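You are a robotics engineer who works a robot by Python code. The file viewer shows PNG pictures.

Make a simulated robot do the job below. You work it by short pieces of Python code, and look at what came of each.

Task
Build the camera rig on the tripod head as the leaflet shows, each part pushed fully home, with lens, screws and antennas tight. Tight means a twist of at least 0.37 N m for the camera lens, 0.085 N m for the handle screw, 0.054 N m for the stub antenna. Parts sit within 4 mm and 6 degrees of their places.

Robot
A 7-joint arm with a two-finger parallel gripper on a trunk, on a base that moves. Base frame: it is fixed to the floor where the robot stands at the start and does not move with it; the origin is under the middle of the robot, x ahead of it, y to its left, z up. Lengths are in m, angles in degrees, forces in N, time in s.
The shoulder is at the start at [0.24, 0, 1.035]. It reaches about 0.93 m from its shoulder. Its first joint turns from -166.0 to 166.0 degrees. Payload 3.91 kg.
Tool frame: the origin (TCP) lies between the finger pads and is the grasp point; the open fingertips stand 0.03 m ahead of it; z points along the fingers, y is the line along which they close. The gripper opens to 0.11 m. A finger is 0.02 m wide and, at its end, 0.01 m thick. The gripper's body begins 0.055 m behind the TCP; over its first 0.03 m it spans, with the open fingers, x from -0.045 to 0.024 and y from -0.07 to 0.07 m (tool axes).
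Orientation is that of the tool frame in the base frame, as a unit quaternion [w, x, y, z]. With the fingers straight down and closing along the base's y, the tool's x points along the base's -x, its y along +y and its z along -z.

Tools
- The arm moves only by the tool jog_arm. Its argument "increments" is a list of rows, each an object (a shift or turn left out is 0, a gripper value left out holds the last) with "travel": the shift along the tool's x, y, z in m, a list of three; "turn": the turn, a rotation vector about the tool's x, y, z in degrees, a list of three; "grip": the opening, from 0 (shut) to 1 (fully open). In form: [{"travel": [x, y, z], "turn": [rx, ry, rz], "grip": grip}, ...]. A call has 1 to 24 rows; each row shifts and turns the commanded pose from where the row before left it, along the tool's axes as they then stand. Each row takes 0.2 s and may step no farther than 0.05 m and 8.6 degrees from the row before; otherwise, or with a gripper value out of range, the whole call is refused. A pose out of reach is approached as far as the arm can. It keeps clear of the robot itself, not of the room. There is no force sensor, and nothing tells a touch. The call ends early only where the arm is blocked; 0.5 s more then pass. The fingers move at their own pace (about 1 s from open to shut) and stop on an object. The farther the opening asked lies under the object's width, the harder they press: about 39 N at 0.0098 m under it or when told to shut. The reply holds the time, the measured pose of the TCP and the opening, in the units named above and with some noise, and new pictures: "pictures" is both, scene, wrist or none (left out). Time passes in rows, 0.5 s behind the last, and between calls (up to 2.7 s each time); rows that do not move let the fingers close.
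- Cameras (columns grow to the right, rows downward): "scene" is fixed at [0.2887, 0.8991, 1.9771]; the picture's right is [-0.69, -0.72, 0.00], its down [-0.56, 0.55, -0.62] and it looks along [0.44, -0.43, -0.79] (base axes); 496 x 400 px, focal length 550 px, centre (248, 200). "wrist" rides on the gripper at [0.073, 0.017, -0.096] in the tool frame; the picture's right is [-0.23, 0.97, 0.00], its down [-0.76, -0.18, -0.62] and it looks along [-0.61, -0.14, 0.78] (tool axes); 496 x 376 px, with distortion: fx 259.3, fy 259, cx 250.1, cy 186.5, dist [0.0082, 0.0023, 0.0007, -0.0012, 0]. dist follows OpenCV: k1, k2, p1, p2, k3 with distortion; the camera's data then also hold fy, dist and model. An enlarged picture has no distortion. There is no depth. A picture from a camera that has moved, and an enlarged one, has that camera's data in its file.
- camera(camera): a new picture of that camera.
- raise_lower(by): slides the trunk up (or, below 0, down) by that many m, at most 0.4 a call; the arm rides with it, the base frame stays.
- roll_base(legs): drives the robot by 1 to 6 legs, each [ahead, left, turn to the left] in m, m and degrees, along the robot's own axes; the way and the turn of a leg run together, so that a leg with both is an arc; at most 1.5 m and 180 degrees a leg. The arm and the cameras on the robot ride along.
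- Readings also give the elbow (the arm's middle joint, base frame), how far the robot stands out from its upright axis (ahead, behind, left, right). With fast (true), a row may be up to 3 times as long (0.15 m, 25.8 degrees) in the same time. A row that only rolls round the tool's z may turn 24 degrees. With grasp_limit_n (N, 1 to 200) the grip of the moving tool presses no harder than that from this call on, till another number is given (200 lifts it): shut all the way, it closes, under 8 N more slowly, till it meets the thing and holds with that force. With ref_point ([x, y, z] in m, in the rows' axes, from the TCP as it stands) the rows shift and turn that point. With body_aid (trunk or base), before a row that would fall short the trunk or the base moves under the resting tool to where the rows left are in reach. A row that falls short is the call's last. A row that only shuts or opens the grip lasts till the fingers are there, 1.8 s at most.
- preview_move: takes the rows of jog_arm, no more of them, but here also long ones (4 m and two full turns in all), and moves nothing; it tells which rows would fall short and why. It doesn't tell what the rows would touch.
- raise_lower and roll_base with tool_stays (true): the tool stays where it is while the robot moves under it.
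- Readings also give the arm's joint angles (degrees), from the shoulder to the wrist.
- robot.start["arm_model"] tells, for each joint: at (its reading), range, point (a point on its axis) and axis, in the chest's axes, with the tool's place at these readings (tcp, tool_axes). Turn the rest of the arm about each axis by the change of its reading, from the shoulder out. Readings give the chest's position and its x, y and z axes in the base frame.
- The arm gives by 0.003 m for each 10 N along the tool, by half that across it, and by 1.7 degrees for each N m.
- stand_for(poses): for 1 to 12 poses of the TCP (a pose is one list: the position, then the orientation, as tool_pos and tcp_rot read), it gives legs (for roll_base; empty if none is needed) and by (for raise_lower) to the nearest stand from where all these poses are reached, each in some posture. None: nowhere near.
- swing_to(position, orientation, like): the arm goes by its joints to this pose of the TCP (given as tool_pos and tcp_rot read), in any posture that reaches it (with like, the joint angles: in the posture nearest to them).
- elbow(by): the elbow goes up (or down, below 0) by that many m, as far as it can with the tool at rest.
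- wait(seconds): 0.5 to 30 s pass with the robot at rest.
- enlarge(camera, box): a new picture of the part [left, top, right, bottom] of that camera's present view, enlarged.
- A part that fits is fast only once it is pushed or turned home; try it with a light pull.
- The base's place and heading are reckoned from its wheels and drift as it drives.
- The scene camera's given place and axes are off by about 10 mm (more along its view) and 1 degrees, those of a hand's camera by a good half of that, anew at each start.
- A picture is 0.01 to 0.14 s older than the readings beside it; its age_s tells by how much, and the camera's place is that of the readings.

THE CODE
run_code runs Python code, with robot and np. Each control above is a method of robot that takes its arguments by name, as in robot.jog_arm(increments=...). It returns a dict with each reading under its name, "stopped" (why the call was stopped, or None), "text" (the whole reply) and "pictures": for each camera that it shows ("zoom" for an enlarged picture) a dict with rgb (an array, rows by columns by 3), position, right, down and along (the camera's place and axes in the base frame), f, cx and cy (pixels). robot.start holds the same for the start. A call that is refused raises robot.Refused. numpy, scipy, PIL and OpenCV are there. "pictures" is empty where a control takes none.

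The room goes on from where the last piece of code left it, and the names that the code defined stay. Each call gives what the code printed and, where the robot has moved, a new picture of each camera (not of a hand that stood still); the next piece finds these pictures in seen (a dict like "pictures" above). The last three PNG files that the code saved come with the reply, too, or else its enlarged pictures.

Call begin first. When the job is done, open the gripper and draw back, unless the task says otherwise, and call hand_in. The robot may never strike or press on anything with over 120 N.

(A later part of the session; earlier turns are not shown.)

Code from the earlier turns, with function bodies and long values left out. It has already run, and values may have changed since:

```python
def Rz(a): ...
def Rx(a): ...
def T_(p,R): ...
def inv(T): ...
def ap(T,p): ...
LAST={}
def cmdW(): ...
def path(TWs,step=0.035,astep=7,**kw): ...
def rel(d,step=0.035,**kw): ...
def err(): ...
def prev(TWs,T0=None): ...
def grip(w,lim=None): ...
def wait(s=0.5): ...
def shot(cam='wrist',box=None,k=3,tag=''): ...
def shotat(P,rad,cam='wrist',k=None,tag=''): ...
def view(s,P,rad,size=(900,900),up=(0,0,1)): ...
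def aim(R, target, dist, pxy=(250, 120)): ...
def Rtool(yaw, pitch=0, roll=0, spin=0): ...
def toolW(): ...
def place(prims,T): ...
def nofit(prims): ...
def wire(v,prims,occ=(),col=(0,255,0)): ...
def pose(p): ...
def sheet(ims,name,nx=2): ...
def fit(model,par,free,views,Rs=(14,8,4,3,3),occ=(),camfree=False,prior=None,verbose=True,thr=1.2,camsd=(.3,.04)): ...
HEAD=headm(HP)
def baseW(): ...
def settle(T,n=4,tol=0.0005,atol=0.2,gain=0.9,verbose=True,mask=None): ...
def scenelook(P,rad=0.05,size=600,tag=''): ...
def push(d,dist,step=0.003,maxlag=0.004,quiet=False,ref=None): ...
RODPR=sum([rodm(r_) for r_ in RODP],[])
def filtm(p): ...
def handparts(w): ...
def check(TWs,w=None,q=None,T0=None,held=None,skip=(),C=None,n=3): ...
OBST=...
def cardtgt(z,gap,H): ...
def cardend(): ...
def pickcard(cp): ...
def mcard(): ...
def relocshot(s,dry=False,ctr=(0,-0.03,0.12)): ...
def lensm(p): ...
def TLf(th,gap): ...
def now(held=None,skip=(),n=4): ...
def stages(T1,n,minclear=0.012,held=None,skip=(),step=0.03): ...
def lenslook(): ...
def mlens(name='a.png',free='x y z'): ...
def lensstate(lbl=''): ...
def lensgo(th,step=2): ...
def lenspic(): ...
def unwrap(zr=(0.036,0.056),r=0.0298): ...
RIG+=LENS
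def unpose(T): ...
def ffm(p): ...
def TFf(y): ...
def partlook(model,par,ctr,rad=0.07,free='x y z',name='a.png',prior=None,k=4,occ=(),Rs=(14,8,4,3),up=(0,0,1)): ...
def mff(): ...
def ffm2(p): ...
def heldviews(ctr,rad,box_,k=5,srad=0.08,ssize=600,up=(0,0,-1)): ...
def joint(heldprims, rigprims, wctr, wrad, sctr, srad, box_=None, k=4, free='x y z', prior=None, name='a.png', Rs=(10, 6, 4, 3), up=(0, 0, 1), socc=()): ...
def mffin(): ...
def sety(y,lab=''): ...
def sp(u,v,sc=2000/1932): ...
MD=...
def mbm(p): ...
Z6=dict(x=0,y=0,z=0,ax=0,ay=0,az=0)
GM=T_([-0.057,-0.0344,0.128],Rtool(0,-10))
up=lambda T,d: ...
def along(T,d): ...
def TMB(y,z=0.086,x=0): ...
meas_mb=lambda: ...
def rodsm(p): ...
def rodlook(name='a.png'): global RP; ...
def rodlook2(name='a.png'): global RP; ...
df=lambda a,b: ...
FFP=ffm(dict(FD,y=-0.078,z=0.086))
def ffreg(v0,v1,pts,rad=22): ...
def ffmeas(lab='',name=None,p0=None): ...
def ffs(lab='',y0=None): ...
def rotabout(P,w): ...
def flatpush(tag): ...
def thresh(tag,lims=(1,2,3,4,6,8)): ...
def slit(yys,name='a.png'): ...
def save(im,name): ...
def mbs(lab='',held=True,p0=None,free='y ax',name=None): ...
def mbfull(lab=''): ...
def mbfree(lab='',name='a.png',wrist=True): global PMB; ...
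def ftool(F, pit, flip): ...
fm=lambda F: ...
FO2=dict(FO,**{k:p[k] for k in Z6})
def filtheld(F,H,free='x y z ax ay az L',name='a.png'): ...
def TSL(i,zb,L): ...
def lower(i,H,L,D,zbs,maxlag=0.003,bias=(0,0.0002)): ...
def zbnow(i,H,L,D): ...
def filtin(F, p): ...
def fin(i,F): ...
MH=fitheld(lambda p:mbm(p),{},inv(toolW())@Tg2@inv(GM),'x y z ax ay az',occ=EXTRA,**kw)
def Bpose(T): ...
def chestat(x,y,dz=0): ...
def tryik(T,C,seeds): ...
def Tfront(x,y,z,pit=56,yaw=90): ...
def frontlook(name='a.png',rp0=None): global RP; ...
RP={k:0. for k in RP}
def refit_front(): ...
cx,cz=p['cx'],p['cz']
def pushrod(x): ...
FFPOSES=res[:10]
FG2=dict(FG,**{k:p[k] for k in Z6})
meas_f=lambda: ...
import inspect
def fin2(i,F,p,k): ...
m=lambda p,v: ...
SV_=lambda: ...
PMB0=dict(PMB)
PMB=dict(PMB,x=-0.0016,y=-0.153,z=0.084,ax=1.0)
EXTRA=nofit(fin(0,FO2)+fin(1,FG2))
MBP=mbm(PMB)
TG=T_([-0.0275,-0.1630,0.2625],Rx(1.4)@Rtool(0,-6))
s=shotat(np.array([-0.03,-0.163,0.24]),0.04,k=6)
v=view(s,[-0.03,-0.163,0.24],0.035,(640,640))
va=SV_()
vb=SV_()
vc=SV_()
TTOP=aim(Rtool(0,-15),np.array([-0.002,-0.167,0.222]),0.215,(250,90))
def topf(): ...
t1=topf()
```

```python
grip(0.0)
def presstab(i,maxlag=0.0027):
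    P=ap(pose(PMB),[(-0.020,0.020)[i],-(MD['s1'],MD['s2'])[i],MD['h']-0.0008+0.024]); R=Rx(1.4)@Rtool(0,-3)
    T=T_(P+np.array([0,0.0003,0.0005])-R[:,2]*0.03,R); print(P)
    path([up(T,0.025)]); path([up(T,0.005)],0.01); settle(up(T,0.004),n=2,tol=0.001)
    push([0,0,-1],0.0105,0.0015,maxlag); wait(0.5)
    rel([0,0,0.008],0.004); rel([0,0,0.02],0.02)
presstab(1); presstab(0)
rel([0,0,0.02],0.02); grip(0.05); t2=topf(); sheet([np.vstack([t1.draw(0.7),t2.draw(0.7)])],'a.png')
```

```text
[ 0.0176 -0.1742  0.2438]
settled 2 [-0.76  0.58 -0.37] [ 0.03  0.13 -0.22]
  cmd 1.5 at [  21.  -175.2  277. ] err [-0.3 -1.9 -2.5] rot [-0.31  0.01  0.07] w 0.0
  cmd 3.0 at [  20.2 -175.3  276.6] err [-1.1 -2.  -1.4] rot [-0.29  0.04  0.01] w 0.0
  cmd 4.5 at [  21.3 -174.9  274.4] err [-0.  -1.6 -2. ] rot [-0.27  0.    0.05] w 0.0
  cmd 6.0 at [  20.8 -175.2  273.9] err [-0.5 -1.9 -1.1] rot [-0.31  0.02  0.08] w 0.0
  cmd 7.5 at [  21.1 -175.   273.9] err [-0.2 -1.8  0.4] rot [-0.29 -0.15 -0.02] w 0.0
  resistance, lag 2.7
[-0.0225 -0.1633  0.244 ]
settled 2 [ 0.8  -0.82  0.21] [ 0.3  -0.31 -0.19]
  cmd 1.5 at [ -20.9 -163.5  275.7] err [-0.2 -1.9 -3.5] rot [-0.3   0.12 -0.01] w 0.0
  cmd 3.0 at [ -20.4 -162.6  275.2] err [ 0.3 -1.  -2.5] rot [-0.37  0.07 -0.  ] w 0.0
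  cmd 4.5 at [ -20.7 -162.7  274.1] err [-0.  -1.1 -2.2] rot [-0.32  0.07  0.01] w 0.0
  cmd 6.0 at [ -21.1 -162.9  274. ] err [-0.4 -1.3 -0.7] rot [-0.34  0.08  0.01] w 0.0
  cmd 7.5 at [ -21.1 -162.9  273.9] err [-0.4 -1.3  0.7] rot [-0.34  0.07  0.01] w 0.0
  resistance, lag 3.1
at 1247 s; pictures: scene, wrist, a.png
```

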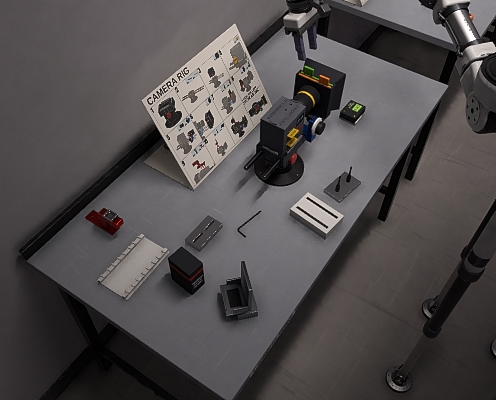

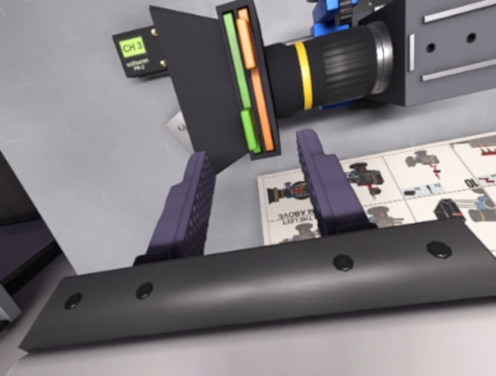

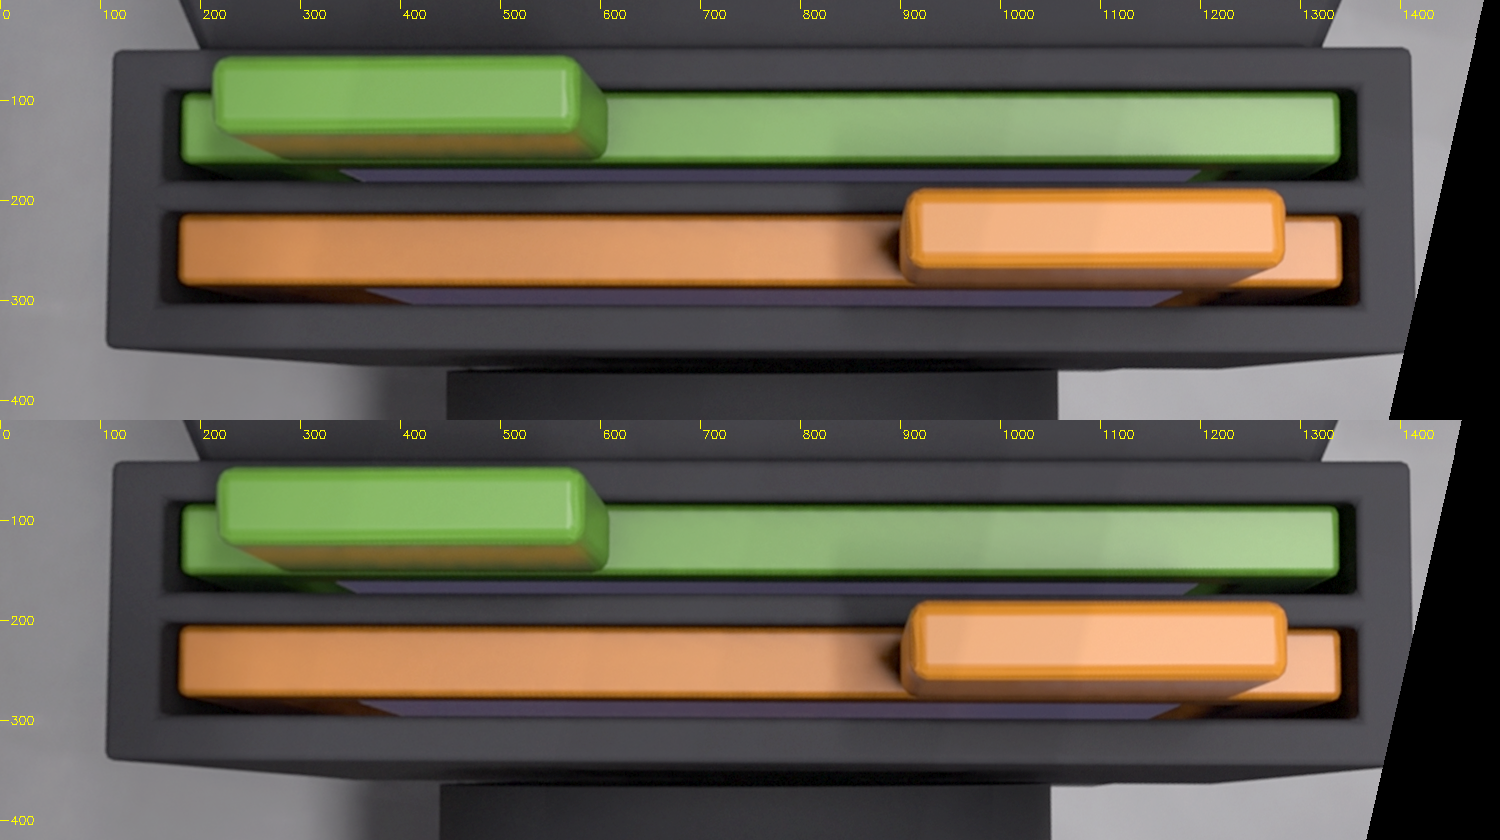

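```python
print(type(GM)); print(np.round(GM,4) if isinstance(GM,np.ndarray) else GM)
import glob,os
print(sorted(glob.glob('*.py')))
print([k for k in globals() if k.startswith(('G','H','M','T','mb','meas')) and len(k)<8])
print(LAST.keys()); print(baseW() if callable(baseW) else baseW)
Tg=pose(PMB)@GM; print(np.round(Tg,4))
check([along(Tg,-0.05),Tg],0.05)
```

```text
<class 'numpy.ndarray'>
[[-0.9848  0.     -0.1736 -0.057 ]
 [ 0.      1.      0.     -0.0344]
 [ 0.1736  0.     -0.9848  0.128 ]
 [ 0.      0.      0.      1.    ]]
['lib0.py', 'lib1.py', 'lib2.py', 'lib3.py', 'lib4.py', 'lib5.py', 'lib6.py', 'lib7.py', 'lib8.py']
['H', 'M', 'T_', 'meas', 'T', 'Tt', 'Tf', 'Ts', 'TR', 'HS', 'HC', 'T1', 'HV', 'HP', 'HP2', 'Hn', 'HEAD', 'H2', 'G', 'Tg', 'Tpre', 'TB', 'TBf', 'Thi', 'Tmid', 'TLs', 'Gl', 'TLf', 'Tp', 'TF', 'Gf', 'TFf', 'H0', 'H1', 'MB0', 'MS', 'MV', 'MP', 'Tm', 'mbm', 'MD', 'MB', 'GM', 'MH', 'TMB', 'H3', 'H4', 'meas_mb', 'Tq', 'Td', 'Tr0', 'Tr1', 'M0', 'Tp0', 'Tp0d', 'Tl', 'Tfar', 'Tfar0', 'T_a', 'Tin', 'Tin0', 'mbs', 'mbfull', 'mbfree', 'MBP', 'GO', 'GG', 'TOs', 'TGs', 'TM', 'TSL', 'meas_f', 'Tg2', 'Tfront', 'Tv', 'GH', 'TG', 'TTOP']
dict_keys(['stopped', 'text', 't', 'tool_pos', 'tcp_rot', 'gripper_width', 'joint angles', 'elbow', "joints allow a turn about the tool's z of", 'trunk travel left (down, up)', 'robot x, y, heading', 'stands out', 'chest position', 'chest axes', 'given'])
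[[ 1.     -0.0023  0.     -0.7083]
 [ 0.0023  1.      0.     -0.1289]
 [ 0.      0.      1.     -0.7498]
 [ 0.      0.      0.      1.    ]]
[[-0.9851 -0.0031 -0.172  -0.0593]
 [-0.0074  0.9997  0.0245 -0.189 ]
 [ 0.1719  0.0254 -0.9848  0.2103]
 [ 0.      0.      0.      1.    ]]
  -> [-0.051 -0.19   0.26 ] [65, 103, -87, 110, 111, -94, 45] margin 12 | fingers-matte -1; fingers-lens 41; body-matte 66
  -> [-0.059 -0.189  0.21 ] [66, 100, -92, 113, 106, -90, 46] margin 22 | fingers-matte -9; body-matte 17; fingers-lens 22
at 1247 s; pictures: none, as the robot has not moved
```

```python
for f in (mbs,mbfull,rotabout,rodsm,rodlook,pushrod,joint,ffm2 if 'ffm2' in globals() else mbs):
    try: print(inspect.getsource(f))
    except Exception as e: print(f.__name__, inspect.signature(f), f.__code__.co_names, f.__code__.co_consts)
print(np.round(MH,4)); print(np.round(inv(GM),4)); print(np.round(TMB,4))
check([along(Tg,-0.06),Tg],0.088)
print([ (p[:-1] if not isinstance(p[0],np.ndarray) else None) for p in FFPOSES])
```

```text
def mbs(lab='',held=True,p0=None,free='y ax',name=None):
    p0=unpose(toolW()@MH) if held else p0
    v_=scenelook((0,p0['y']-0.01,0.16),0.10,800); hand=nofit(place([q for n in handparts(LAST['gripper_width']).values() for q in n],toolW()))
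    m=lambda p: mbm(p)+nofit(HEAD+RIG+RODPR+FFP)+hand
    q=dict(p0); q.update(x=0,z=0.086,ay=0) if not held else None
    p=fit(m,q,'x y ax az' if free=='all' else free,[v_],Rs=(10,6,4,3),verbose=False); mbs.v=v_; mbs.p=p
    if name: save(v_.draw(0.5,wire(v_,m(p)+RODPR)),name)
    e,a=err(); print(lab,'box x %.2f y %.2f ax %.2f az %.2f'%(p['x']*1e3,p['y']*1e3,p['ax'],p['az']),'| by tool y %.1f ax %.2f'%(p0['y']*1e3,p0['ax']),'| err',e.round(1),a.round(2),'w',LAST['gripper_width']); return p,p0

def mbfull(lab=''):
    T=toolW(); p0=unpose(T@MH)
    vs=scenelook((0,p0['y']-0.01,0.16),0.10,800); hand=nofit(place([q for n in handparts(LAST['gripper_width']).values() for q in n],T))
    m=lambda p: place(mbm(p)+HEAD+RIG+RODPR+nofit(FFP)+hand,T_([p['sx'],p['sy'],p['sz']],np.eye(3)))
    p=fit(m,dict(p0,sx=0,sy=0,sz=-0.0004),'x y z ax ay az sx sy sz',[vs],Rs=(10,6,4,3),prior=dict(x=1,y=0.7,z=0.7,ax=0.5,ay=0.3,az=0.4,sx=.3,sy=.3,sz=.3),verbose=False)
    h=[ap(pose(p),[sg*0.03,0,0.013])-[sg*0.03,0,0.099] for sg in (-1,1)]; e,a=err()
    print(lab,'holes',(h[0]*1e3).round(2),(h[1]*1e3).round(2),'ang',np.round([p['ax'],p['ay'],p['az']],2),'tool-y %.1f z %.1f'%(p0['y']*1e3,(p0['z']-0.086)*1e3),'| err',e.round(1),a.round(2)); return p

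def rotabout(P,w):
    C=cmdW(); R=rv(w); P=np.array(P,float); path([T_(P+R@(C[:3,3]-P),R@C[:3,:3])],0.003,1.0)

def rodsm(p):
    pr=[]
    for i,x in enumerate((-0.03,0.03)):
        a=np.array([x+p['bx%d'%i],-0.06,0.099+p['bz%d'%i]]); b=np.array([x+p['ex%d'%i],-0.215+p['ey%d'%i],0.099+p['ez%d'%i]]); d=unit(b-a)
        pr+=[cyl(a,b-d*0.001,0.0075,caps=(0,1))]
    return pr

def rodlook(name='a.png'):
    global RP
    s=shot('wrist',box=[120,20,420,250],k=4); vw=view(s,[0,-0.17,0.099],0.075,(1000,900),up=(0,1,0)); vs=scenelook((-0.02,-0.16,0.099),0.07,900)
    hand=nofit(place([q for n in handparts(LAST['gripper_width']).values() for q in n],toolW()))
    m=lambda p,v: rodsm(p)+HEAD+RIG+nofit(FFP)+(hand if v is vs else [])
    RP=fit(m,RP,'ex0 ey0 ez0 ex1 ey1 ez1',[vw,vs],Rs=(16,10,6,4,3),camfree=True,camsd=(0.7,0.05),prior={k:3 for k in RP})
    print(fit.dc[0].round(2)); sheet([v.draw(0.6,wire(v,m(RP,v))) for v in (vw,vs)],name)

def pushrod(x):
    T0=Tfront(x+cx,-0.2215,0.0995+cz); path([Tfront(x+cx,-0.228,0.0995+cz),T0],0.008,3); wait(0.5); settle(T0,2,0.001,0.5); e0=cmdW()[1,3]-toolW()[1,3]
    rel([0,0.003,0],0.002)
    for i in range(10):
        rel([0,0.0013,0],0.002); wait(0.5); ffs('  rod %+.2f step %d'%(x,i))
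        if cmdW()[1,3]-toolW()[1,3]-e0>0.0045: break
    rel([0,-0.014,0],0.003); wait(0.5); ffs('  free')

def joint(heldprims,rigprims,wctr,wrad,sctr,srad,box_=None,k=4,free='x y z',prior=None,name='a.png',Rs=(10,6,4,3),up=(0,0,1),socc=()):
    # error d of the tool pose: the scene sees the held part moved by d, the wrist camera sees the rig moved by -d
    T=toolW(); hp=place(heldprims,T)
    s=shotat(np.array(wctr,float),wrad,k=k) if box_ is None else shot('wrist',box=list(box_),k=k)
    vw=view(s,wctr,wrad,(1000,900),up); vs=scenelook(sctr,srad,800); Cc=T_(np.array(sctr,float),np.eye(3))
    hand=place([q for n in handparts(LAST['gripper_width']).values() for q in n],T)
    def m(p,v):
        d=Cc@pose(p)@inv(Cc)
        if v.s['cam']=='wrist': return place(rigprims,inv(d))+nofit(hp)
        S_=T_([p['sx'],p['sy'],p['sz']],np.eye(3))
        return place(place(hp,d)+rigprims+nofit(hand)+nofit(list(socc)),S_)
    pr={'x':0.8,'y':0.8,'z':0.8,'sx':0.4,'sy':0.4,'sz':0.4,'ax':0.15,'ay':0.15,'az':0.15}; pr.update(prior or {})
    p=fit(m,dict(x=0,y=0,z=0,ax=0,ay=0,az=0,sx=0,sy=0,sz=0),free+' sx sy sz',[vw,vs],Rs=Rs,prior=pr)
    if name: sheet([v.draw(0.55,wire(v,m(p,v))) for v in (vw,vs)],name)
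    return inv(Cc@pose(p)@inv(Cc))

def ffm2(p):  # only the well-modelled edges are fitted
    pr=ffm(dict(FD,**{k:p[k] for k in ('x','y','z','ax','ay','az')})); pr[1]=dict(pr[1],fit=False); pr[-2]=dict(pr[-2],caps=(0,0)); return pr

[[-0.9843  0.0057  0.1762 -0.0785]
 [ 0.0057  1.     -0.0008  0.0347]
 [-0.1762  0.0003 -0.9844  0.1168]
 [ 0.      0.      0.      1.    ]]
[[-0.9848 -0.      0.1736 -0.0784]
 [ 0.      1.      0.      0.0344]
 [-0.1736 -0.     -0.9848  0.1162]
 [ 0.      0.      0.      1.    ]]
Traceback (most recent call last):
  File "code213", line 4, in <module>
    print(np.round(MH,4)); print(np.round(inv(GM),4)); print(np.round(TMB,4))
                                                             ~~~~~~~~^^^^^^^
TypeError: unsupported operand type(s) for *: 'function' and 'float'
at 1247 s; pictures: none, as the robot has not moved
```

```python
Tg=pose(PMB)@GM
grip(0.09)
c=check([up(Tg,0.10),along(Tg,-0.06),Tg],0.09)
if c>0.004:
    path([up(Tg,0.10)]); path([along(Tg,-0.06)]); settle(along(Tg,-0.055),n=2,tol=0.001); path([along(Tg,-0.01)],0.012); path([Tg],0.005); settle(Tg)
    print(toolW()[:3,3],err())
    v_=scenelook((0,-0.165,0.19),0.10,900); sheet([v_.draw(0.5)],'a.png')
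```

```text
-> [-0.059 -0.189  0.31 ] [66, 106, -82, 109, 116, -98, 45] margin 11 | fingers-matte 41; fingers-lens 79; arm-matte 156
  -> [-0.049 -0.19   0.269] [65, 103, -86, 109, 112, -95, 45] margin 18 | fingers-matte 12; fingers-lens 48; body-matte 76
  -> [-0.059 -0.189  0.21 ] [66, 100, -92, 113, 106, -90, 46] margin 22 | fingers-matte 10; body-matte 17; fingers-lens 22
settled 2 [0.49 0.5  1.1 ] [-0.28 -0.22  0.07]
settled 4 [0.87 0.82 0.9 ] [-0.16  0.4   0.12]
[-0.0602 -0.1898  0.2094] (array([-1.4211, -1.9318, -1.4694]), array([-0.0449, -0.0831,  0.0608]))
at 1258 s; pictures: scene, wrist, a.png
```

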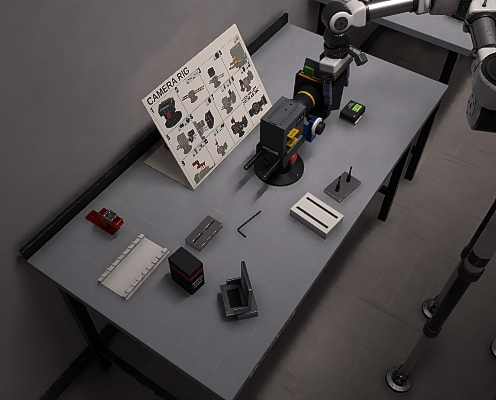

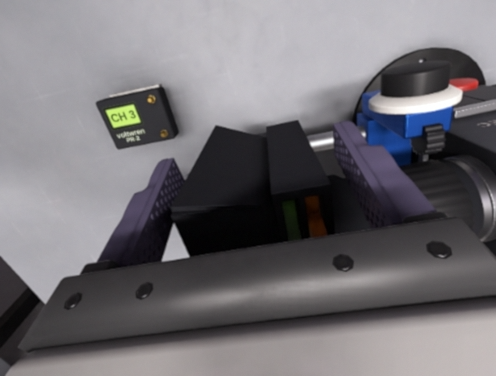

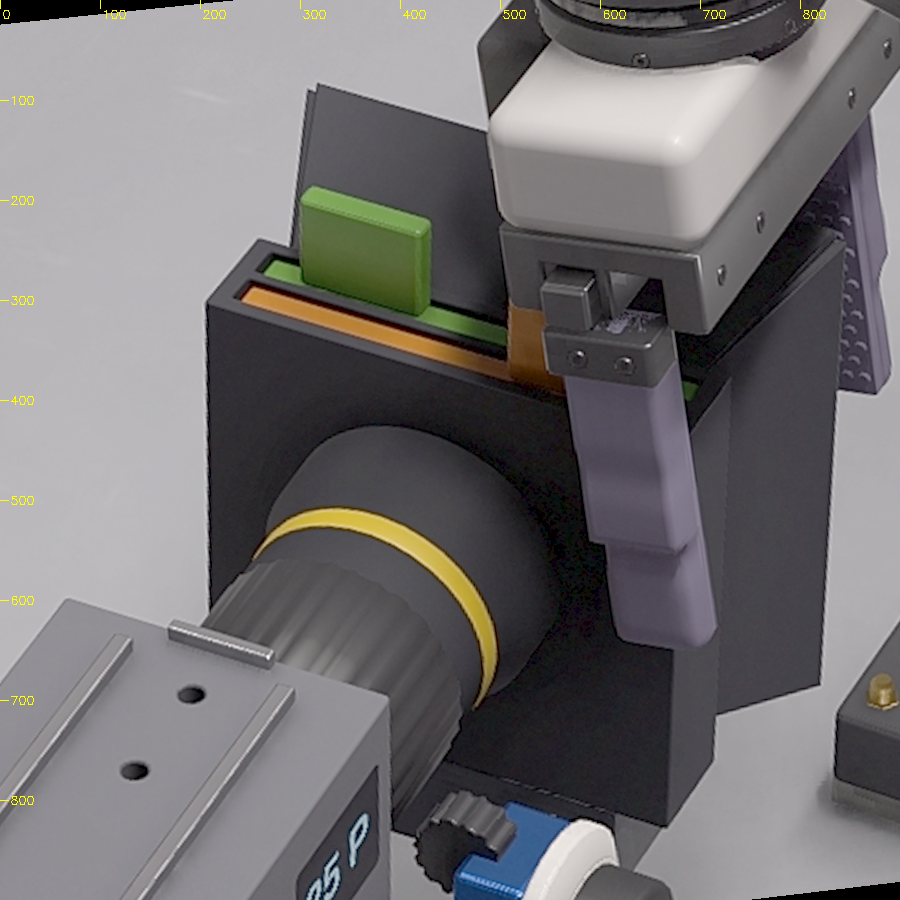

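```python
rel([0.0006,0.0006,0],0.002)
grip(0.0,200); wait(0.8); print(LAST['gripper_width'],toolW()[:3,3],err())
MH=inv(toolW())@pose(PMB); p=mbfull('grasped'); MH=inv(toolW())@pose({k:p[k] for k in Z6})
NOM=pose(dict(x=-0.0002,y=-0.1526,z=0.0860,ax=0,ay=0,az=0))
for f in (0.5,1.0):
    Pn=pose({k:p[k] for k in Z6}); dT=NOM@inv(Pn); q=unpose(Pn); qn=unpose(NOM)
    mid=pose({k:q[k]+f*(qn[k]-q[k]) for k in Z6})
    path([mid@inv(Pn)@cmdW()],0.002,0.5); wait(0.5); p=mbfull('step %.1f'%f)
```

```text
0.0686 [-0.0592 -0.1888  0.2095] (array([-0.9851, -1.5152, -1.413 ]), array([-0.2861,  0.611 ,  0.1467]))
grasped holes [  -1.46 -152.16   -1.81] [  -1.46 -152.38   -1.77] ang [ 1.14 -0.04 -0.21] tool-y -151.1 z -2.7 | err [-1.  -1.5 -1.4] [-0.29  0.61  0.15]
step 0.5 holes [  -0.15 -152.52   -0.57] [  -0.16 -152.97   -0.32] ang [ 0.63 -0.24 -0.43] tool-y -152.1 z -0.7 | err [-0.4 -1.8 -1.6] [-0.01  0.41 -0.01]
step 1.0 holes [  -0.61 -153.43    1.04] [  -0.61 -153.45    0.89] ang [-0.42  0.14 -0.02] tool-y -152.6 z 0.4 | err [-1.  -1.7 -0.6] [-0.28  0.61 -0.05]
at 1264 s; pictures: scene, wrist, 4502_zoom.png, 4506_zoom.png, 4507_zoom.png
```

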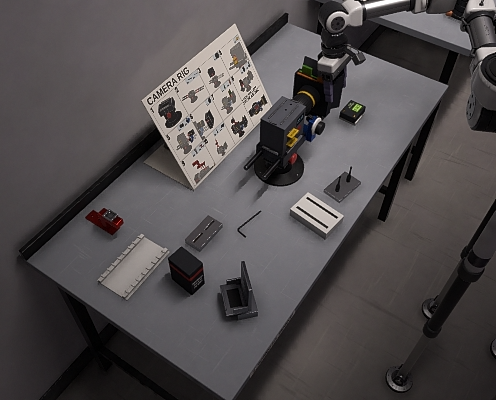

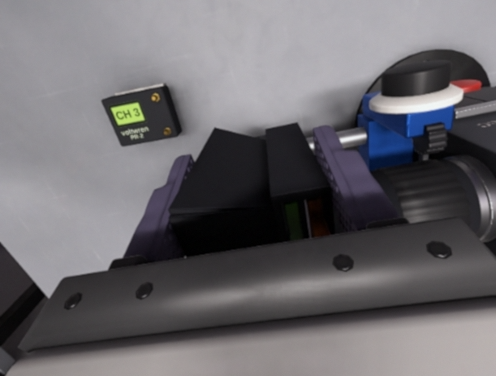

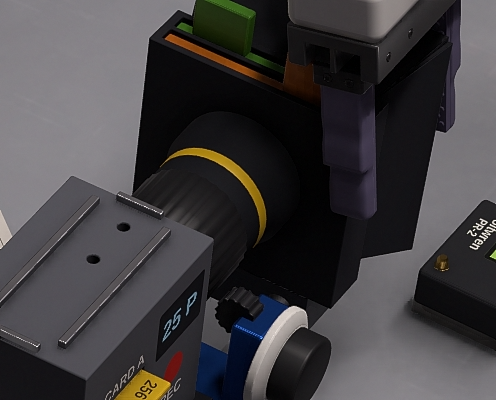

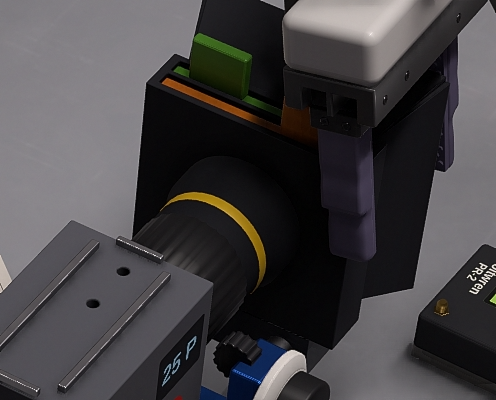

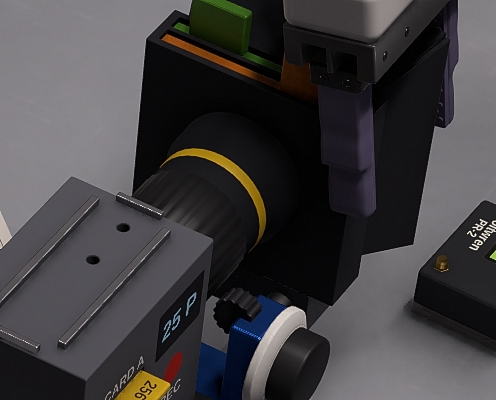

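```python
rel([0.0003,0.001,-0.0006],0.002); Pc=ap(toolW(),[0,0,0]); rotabout(Pc,[0.4,0,0.3]); wait(0.5); p=mbfull('a')
Crest=cmdW().copy()
rel([0,0.0015,0],0.002); rotabout(Pc,[0.4,0,0.6]); wait(0.5); p=mbfull('b')
rel([0,0.001,0],0.002); rotabout(Pc,[0.3,0,0.5]); wait(0.5); p=mbfull('c')
path([Crest],0.002,0.5); wait(0.5); p=mbfull('rest')
save(np.zeros((10,10,3),np.uint8),'a.png')
```

```text
a holes [   0.21 -153.02   -0.11] [   0.21 -153.03   -0.12] ang [-0.39  0.01 -0.01] tool-y -152.5 z -0.3 | err [ 0.  -2.6 -0.7] [-0.68  0.5  -0.34]
b holes [   0.27 -152.7    -0.1 ] [   0.27 -152.54   -0.06] ang [-0.25 -0.04  0.14] tool-y -152.2 z -0.1 | err [ 0.1 -4.3 -0.7] [-0.95  0.44 -0.71]
c holes [   0.29 -152.68   -0.11] [   0.29 -152.5    -0.09] ang [-0.23 -0.02  0.17] tool-y -152.3 z -0.1 | err [ 0.1 -5.4 -0.7] [-1.26  0.45 -1.16]
rest holes [   0.19 -152.71   -0.11] [   0.19 -152.76   -0.26] ang [-0.28  0.15 -0.05] tool-y -152.1 z -0.4 | err [ 0.4 -2.5 -0.8] [-0.54  0.63 -0.37]
at 1269 s; pictures: scene, wrist, a.png
```

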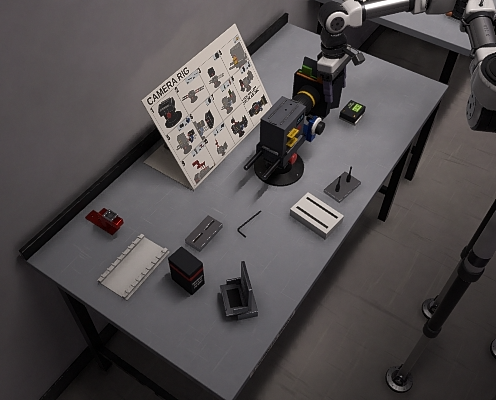

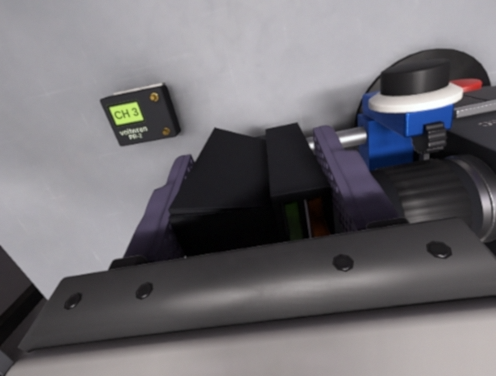

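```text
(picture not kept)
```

```python
rel([0,-0.0006,0],0.002); grip(0.075); grip(0.09); wait(0.5)
C=cmdW(); path([along(C,-0.02)],0.008); path([along(C,-0.08)],0.02)
PMB=dict(PMB0); EXTRA=nofit(fin(0,FO2)+fin(1,FG2))
Tv_=aim(Rtool(0,-8),np.array([-0.01,-0.15,0.19]),0.25,(250,100)); c=check([Tv_],0.09)
if c>0.02: path([Tv_])
mbfree(name='a.png'); p=ffs('FF')
```

```text
-> [ 0.005 -0.147  0.324] [54, 108, -85, 98, 114, -98, 46] margin 16 | fingers-matte 35; fingers-lens 67; arm-matte 144
fit n [716, 450] med px 0.70 x=-0.41(0.14) y=-152.50(0.16) z=86.63(0.16) ax=0.05(0.07) ay=0.05(0.10) az=-0.20(0.09) sx=0.11(0.10) sy=-0.01(0.19) sz=-0.42(0.19)
FF FF y -78.59 ay 0.14 | tool y -146.4 lag -0.9 w 0.0896
at 1275 s; pictures: scene, wrist, a.png
```

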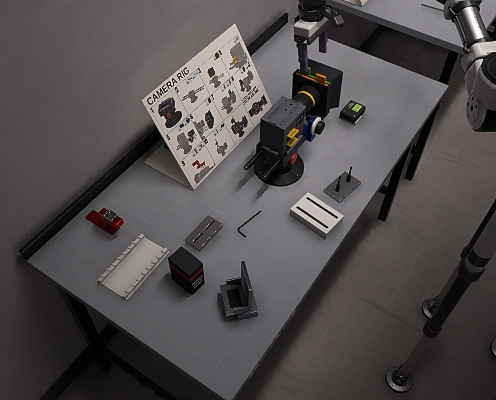

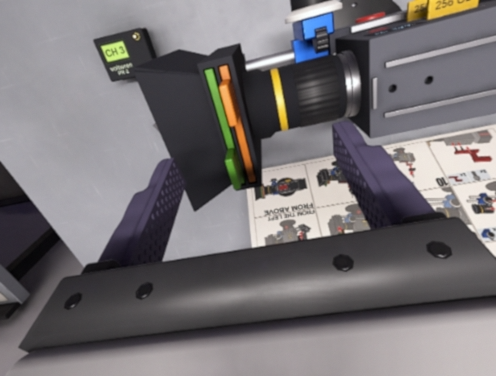

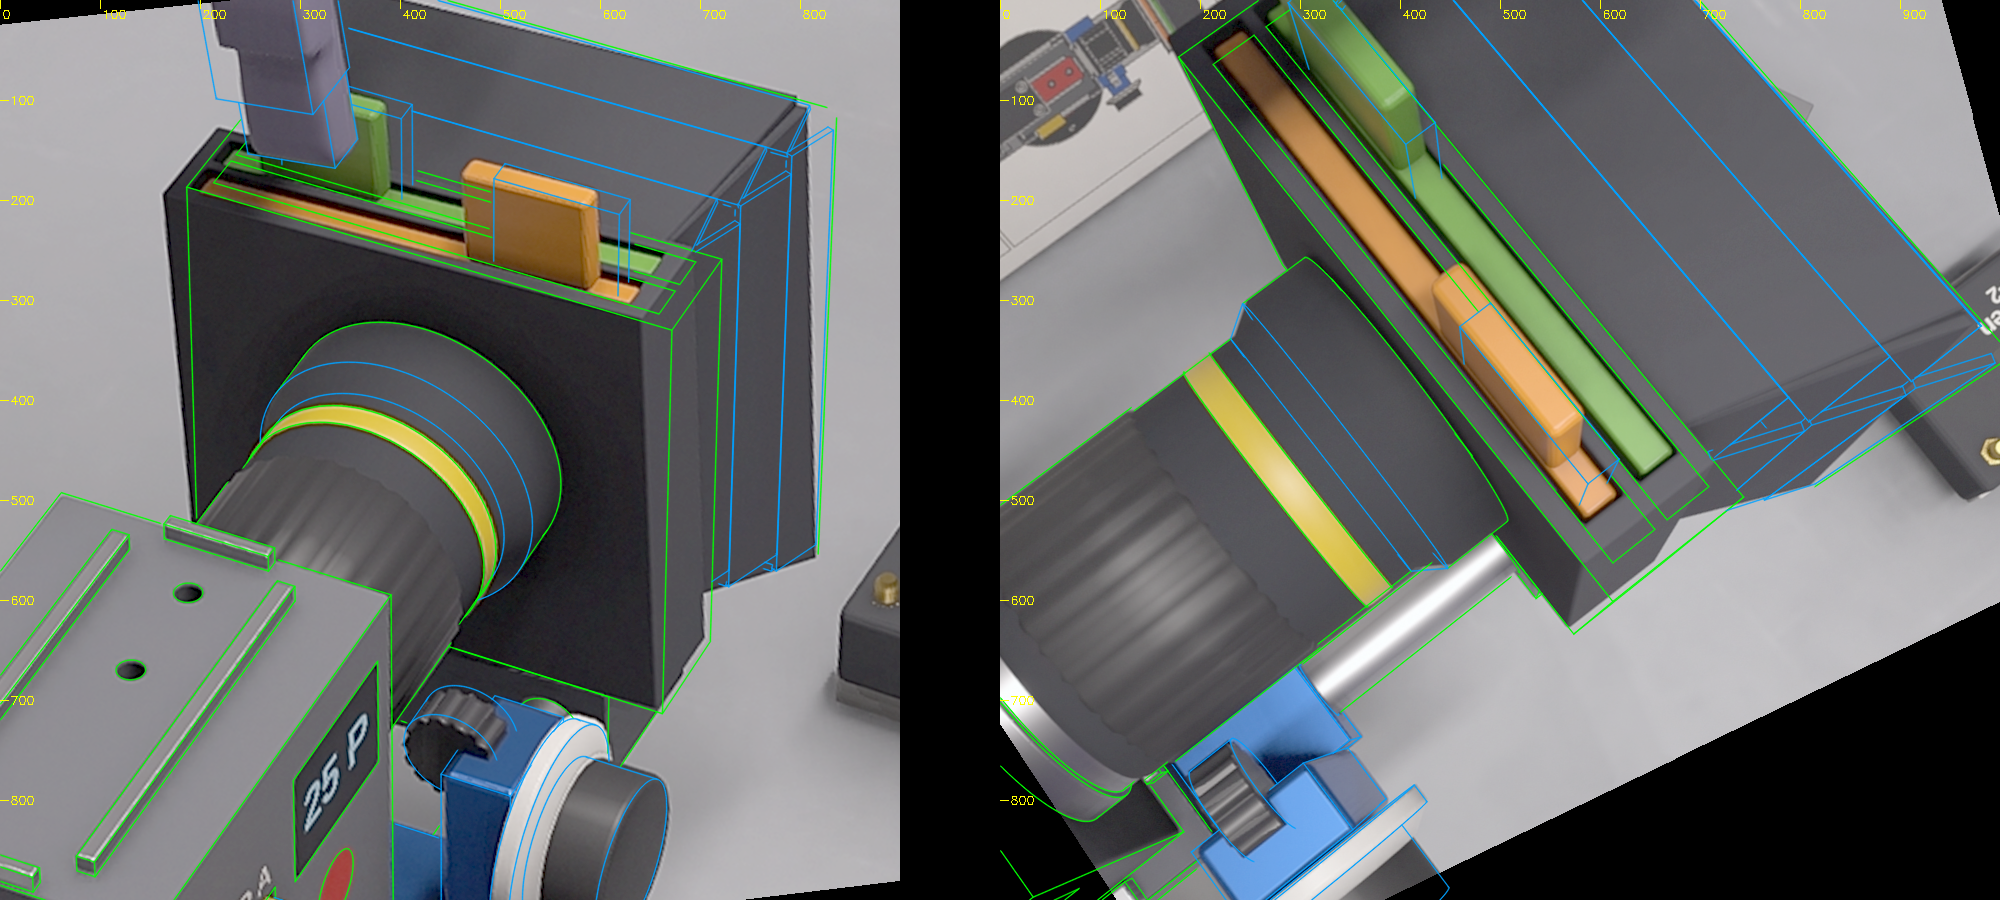

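```python
PMB=dict(x=0.0,y=-0.1525,z=0.0848,ax=0.3,ay=2.6,az=0); EXTRA=nofit(fin(0,FO2)+fin(1,FG2)); mbfree(name='a.png'); EXTRA=nofit(fin(0,FO2)+fin(1,FG2)); mbfree(name='a.png')
print(np.round(Tfront(0.03,-0.2215,0.0995),4), cx, cz, RP)
print(LAST['joint angles'])
```

```text
fit n [811, 534] med px 0.52 x=-0.25(0.10) y=-152.79(0.14) z=84.67(0.10) ax=0.07(0.07) ay=2.92(0.05) az=-0.77(0.06) sx=0.03(0.10) sy=0.05(0.19) sz=-0.36(0.19)
fit n [817, 536] med px 0.54 x=-0.27(0.10) y=-152.80(0.14) z=84.67(0.10) ax=0.06(0.07) ay=2.92(0.05) az=-0.78(0.06) sx=0.04(0.10) sy=0.04(0.19) sz=-0.36(0.19)
[[-0.     -1.      0.      0.03  ]
 [-0.5592  0.      0.829  -0.252 ]
 [-0.829   0.     -0.5592  0.108 ]
 [ 0.      0.      0.      1.    ]] 0.0011155993357848946 -0.00030359928206131104 {'bx0': 0.0, 'bx1': 0.0, 'bz0': 0.0, 'bz1': 0.0, 'ex0': np.float64(0.0018525563438914253), 'ex1': np.float64(0.002217806586919783), 'ey0': 0.0, 'ey1': 0.0, 'ez0': np.float64(0.0003122414901906255), 'ez1': np.float64(0.00041991114304373856)}
[53.4, 107.0, -84.3, 97.6, 113.4, -99.1, 46.5]
at 1275 s; pictures: a.png
```

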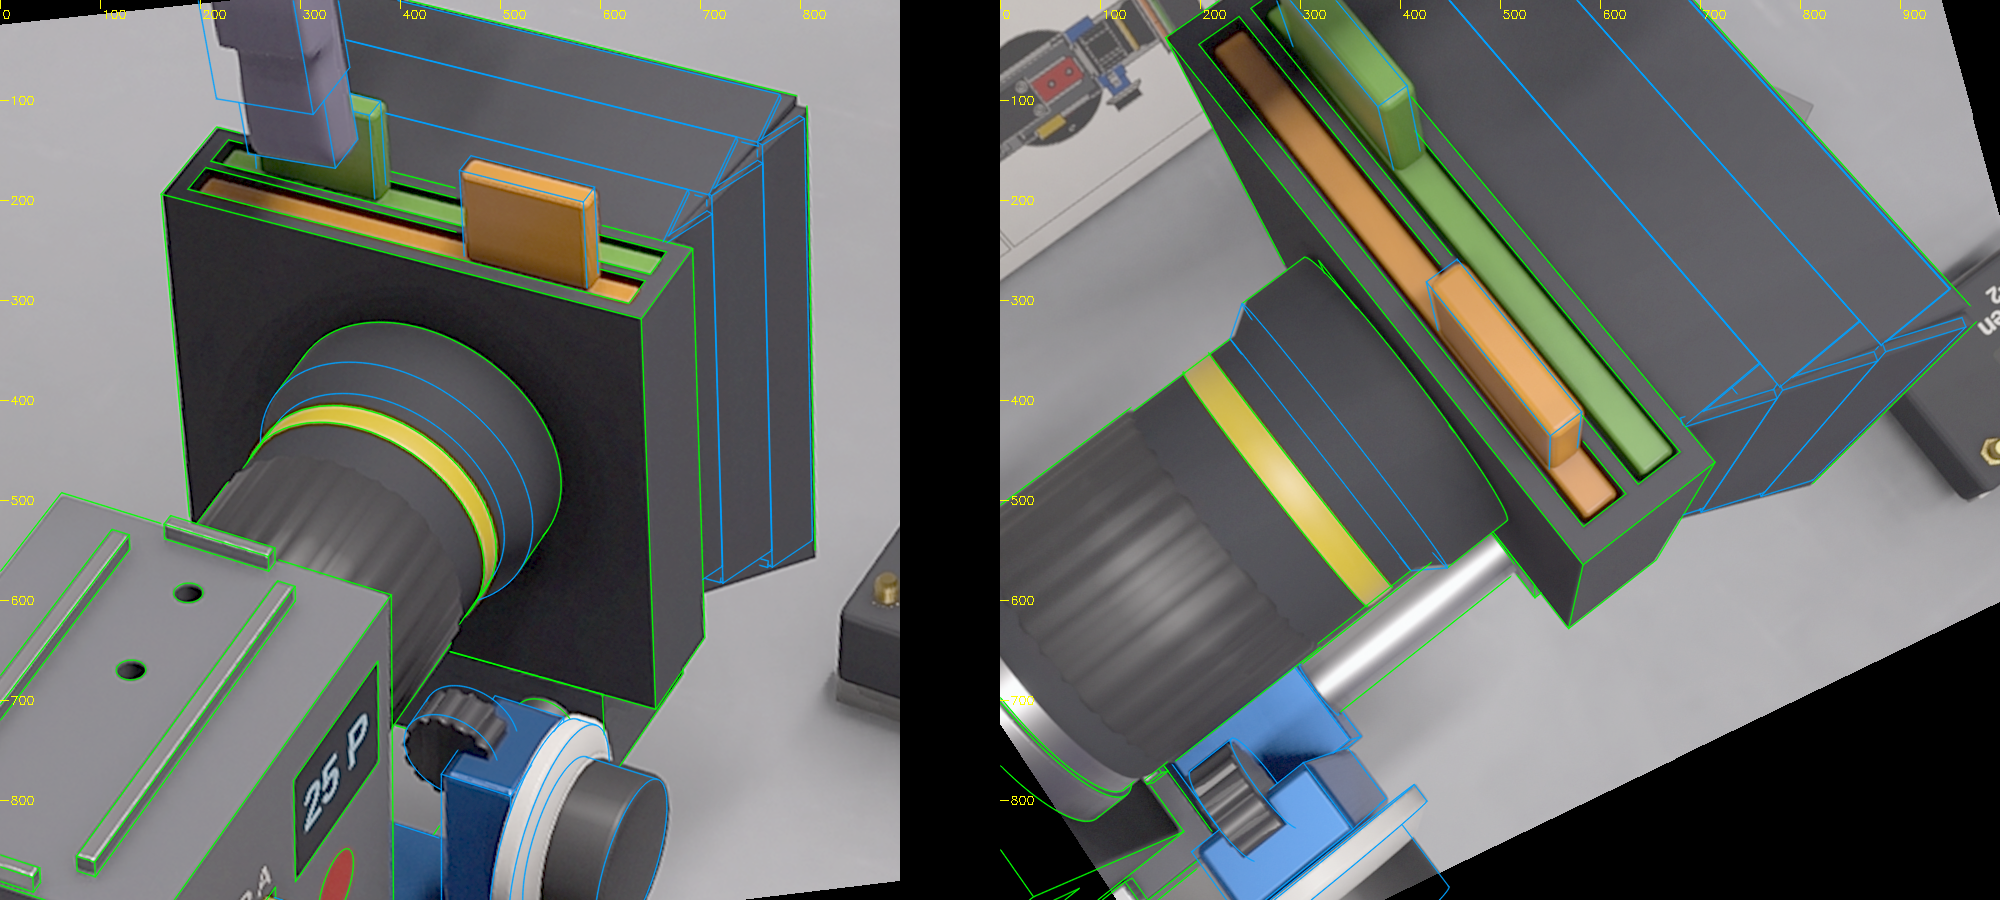

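```python
MBP=mbm(PMB); OBST['matte']=MBP+EXTRA
grip(0.0)
Ta=Tfront(0.031,-0.245,0.097); Tb=Tfront(0.031,-0.28,0.13); Tc=T_([0.02,-0.30,0.33],Rtool(60,25))
way=[T_([0.01,-0.24,0.35],Rtool(20,5)),Tc,Tfront(0.03,-0.30,0.24),Tb,Ta]
c=check(way,0.0); print(c, prev(way)[:300])
```

```text
-> [ 0.01 -0.24  0.35] [68, 105, -77, 101, 106, -95, 17] margin 17 | fingers-matte 54; arm-matte 174; arm-lens 214
  -> [ 0.02 -0.3   0.33] [76, 89, -70, 97, 106, -90, -36] margin 21 | arm-matte 200; arm-lens 251; arm-body 282
  -> [ 0.03  -0.33   0.248] [69, 72, -67, 71, 122, -102, -81] margin 13 | arm-matte 191; arm-table 213; arm-receiver 240
  -> [ 0.031 -0.31   0.138] [69, 63, -72, 70, 115, -97, -88] margin 13 | fingers-matte 62; arm-receiver 152; arm-matte 156
  -> [ 0.031 -0.275  0.105] [69, 60, -75, 73, 113, -93, -87] margin 19 | fingers-matte 24; fingers-rods 30; fingers-screws 50
0.02380018367540848 every row is in reach
at 1276 s; pictures: scene, wrist
```

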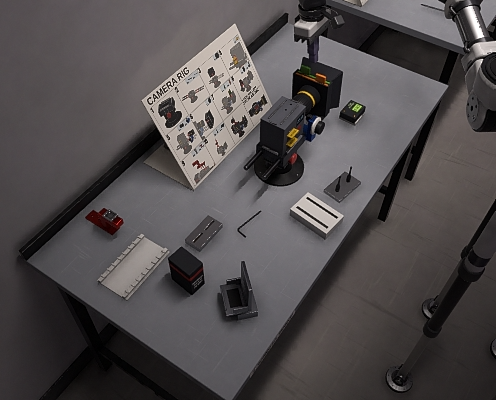

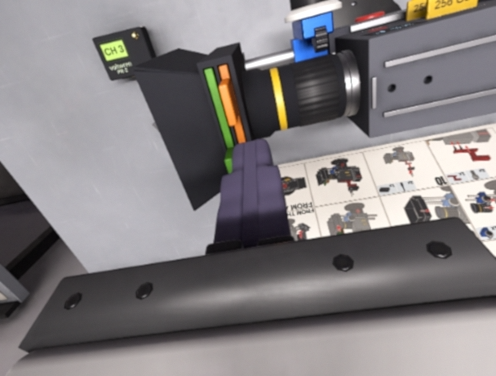

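```python
path(way[:-1]); Tl_=Tfront(0.005,-0.25,0.105); check([Tl_],0.0); path([Tl_],0.02); wait(0.5)
s=shot('wrist',box=[100,60,400,260],k=4); vw=view(s,[0,-0.2,0.10],0.075,(1300,900))
RP=dict(bx0=0,bx1=0,bz0=0,bz1=0,ex0=0,ex1=0,ey0=0,ey1=0,ez0=0,ez1=-0.004)
sheet([vw.draw(0.5,wire(vw,rodsm(RP)+HEAD+MBP))],'a.png'); sheet([vw.draw(0.45)],'b.png')
```

```text
-> [ 0.005 -0.28   0.113] [74, 58, -74, 79, 111, -95, -85] margin 18 | fingers-matte 28; fingers-rods 36; fingers-receiver 52
at 1283 s; pictures: scene, wrist, a.png, b.png
```

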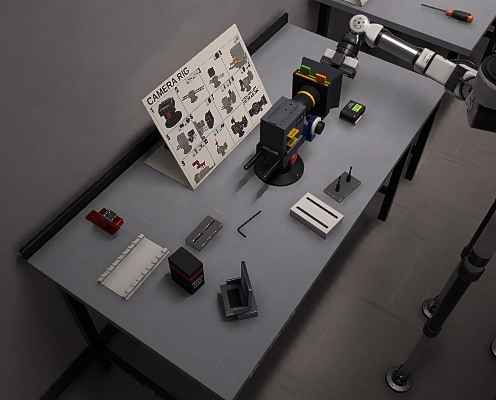

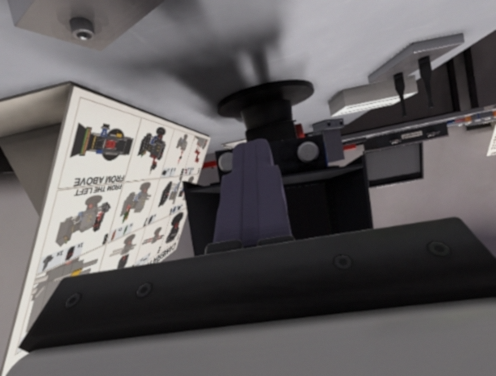

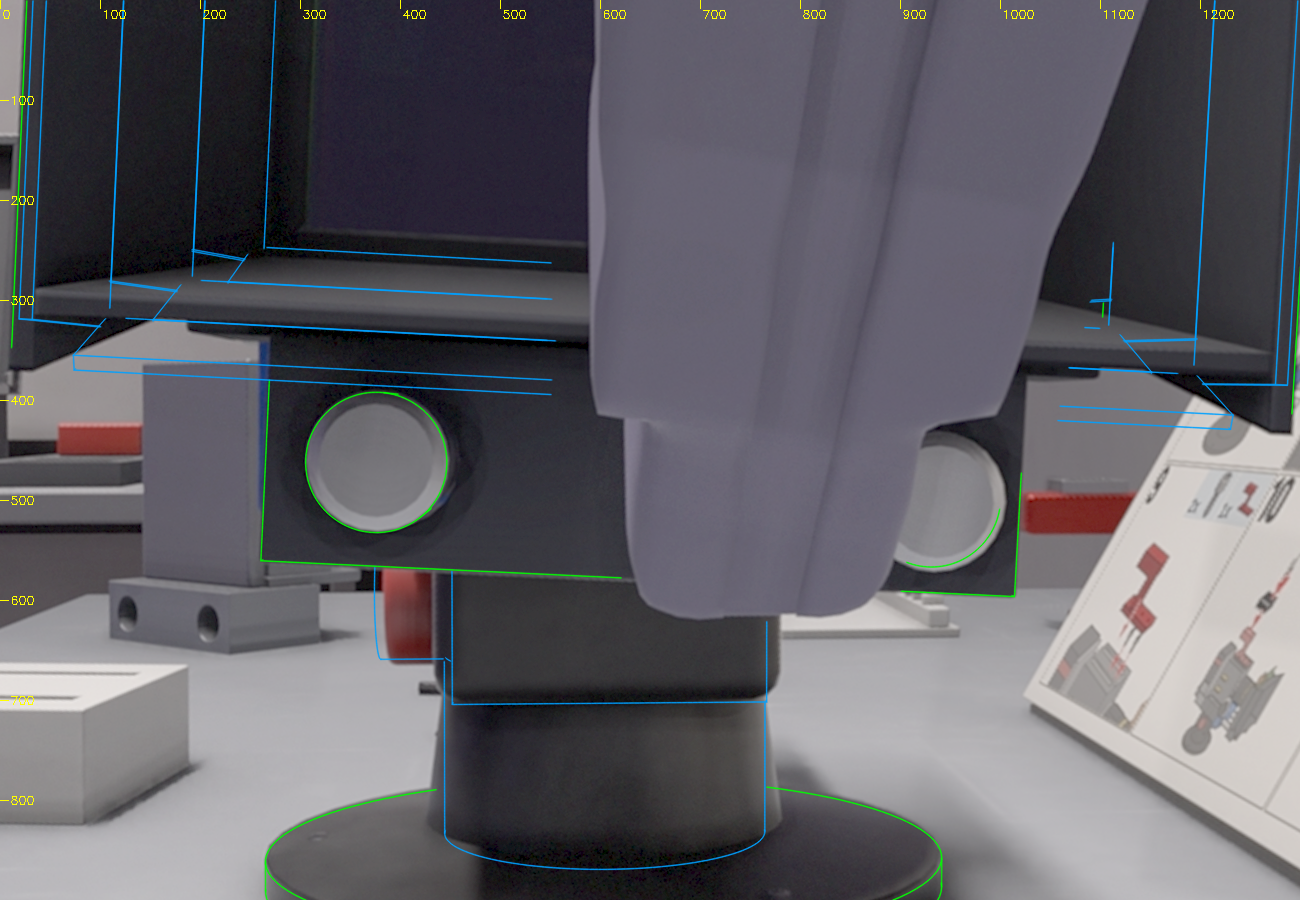

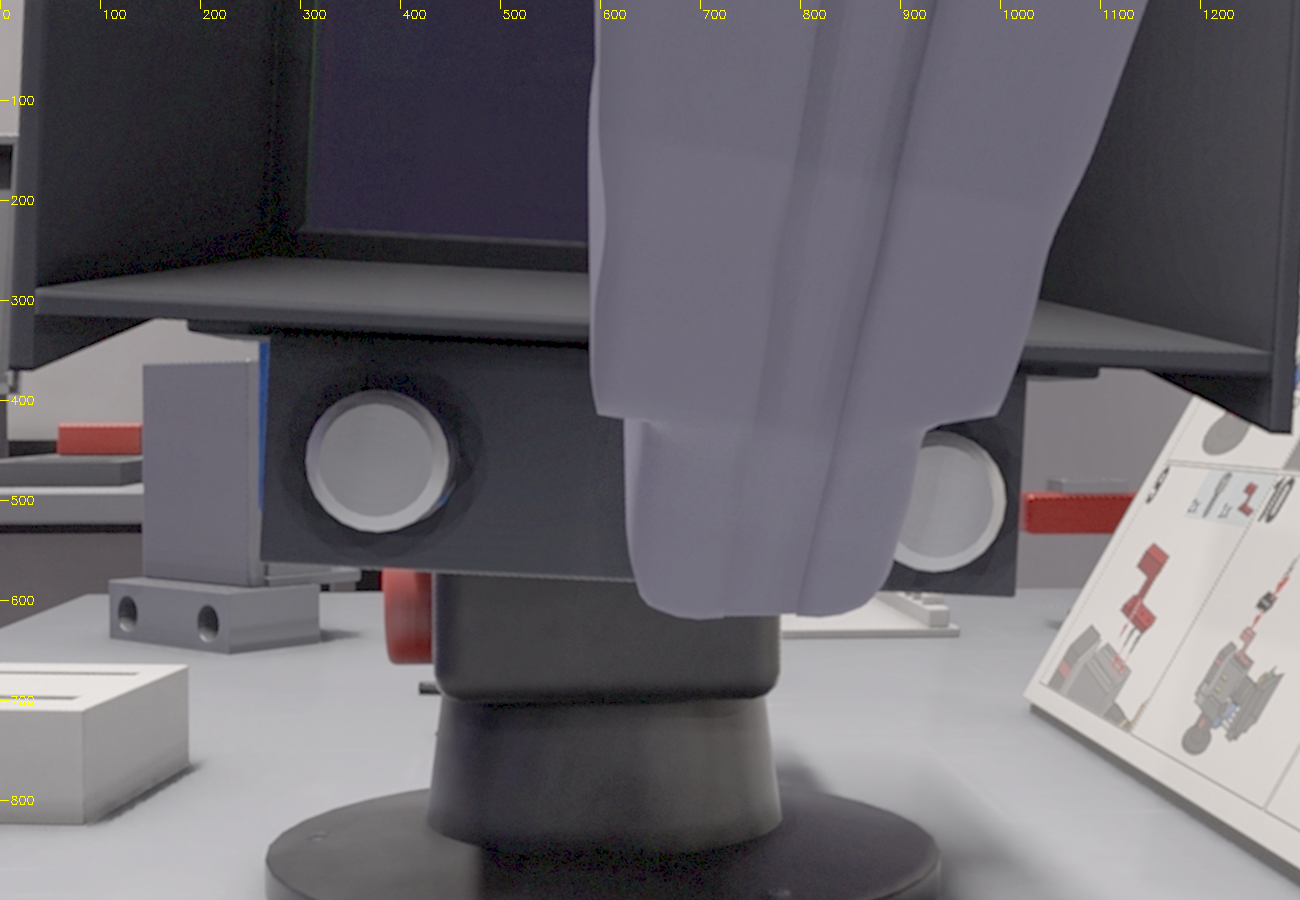

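```python
def mbq(lab=''):
    global PMB
    vs=scenelook((0,-0.165,0.16),0.10,800); hand=nofit(place([q for n in handparts(LAST['gripper_width']).values() for q in n],toolW()))
    m=lambda p: place(mbm(p)+HEAD+RIG+nofit(RODPR+FFP+fin_(p))+hand,T_([p['sx'],p['sy'],p['sz']],np.eye(3)))
    p=fit(m,dict(PMB,sx=0.0001,sy=0,sz=-0.0004),'x y z ax ay az sx sy sz',[vs],Rs=(14,10,6,4,3),prior=dict(x=0.7,y=0.5,z=1,ax=0.4,ay=1.5,az=0.5,sx=.1,sy=.1,sz=.1),verbose=False)
    PMB={k:p[k] for k in Z6}; h=[ap(pose(p),[sg*0.03,-0.02,0.013])-[sg*0.03,0,0.099] for sg in (-1,1)]; e,a=err(); mbq.v=vs; mbq.m=m(p)
    print(lab,'near',(h[0]*1e3).round(2),'far',(h[1]*1e3).round(2),'ang',np.round([p['ax'],p['ay'],p['az']],2),'| tip',(ap(toolW(),[-0.01,0,0.03])*1e3).round(1),'err',e.round(1))
def fin_(p): return [q for i,F in ((0,FO2),(1,FG2)) for q in filtm(dict(F,**unpose(pose({k:p[k] for k in Z6})@T_([0,-(MD['s1'],MD['s2'])[i],MD['h']-0.0008],Rz(180 if i==0 else 0)))))]
T0=Tfront(0.0305,-0.2225,0.0955); path([Tfront(0.0305,-0.24,0.0955),T0],0.008,3); wait(0.5); settle(T0,3,0.0008,0.5); e0=cmdW()[1,3]-toolW()[1,3]; mbq('start')
rel([0,0.004,0],0.002); mbq()
for i in range(10):
    rel([0,0.0013,0],0.002); wait(0.5); mbq('step %d'%i)
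    if cmdW()[1,3]-toolW()[1,3]-e0>0.0038: break
s=shot('wrist',box=[150,80,350,220],k=5); vw=view(s,[0.02,-0.215,0.10],0.035,(800,800)); sheet([vw.draw(0.5),mbq.v.draw(0.5,wire(mbq.v,mbq.m))],'a.png')
```

```text
settled 1 [0.43 0.14 0.24] [-0.19  0.25 -0.33]
start near [   0.02 -172.62    0.11] far [  -0.07 -173.47   -2.97] ang [ 0.02  2.94 -0.81] | tip [  29.9 -222.6   95.4] err [ 0.4 -0.1 -0.2]
 near [   0.06 -172.78    0.01] far [  -0.02 -173.63   -3.08] ang [-0.    2.95 -0.81] | tip [  29.4 -220.7   95.2] err [-0.1 -2.3 -0.4]
step 0 near [   0.11 -172.89   -0.08] far [   0.03 -173.74   -3.16] ang [-0.01  2.95 -0.81] | tip [  29.1 -218.8   94.2] err [-0.4 -1.6 -1.4]
step 1 near [   0.16 -172.99   -0.15] far [   0.07 -173.84   -3.25] ang [ 0.01  2.96 -0.82] | tip [  29.  -217.4   95. ] err [-0.5 -1.5 -0.6]
step 2 near [   0.29 -173.09   -0.25] far [   0.2  -173.89   -3.32] ang [ 0.02  2.93 -0.76] | tip [  29.2 -216.9   95.2] err [-0.3 -2.3 -0.4]
step 3 near [   0.32 -173.23   -0.46] far [   0.25 -173.74   -3.41] ang [-0.02  2.82 -0.49] | tip [  29.1 -217.    95.3] err [-0.5 -3.7 -0.2]
step 4 near [   0.32 -173.48   -0.39] far [   0.31 -173.9    -0.98] ang [-0.17  0.57 -0.41] | tip [  28.7 -215.4   95.6] err [-0.9 -3.4  0.1]
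step 5 near [   0.69 -173.6    -0.58] far [   0.69 -173.63   -0.58] ang [-0.21 -0.   -0.03] | tip [  28.8 -215.5   95.6] err [-0.8 -4.8  0. ]
at 1292 s; pictures: scene, wrist, a.png
```

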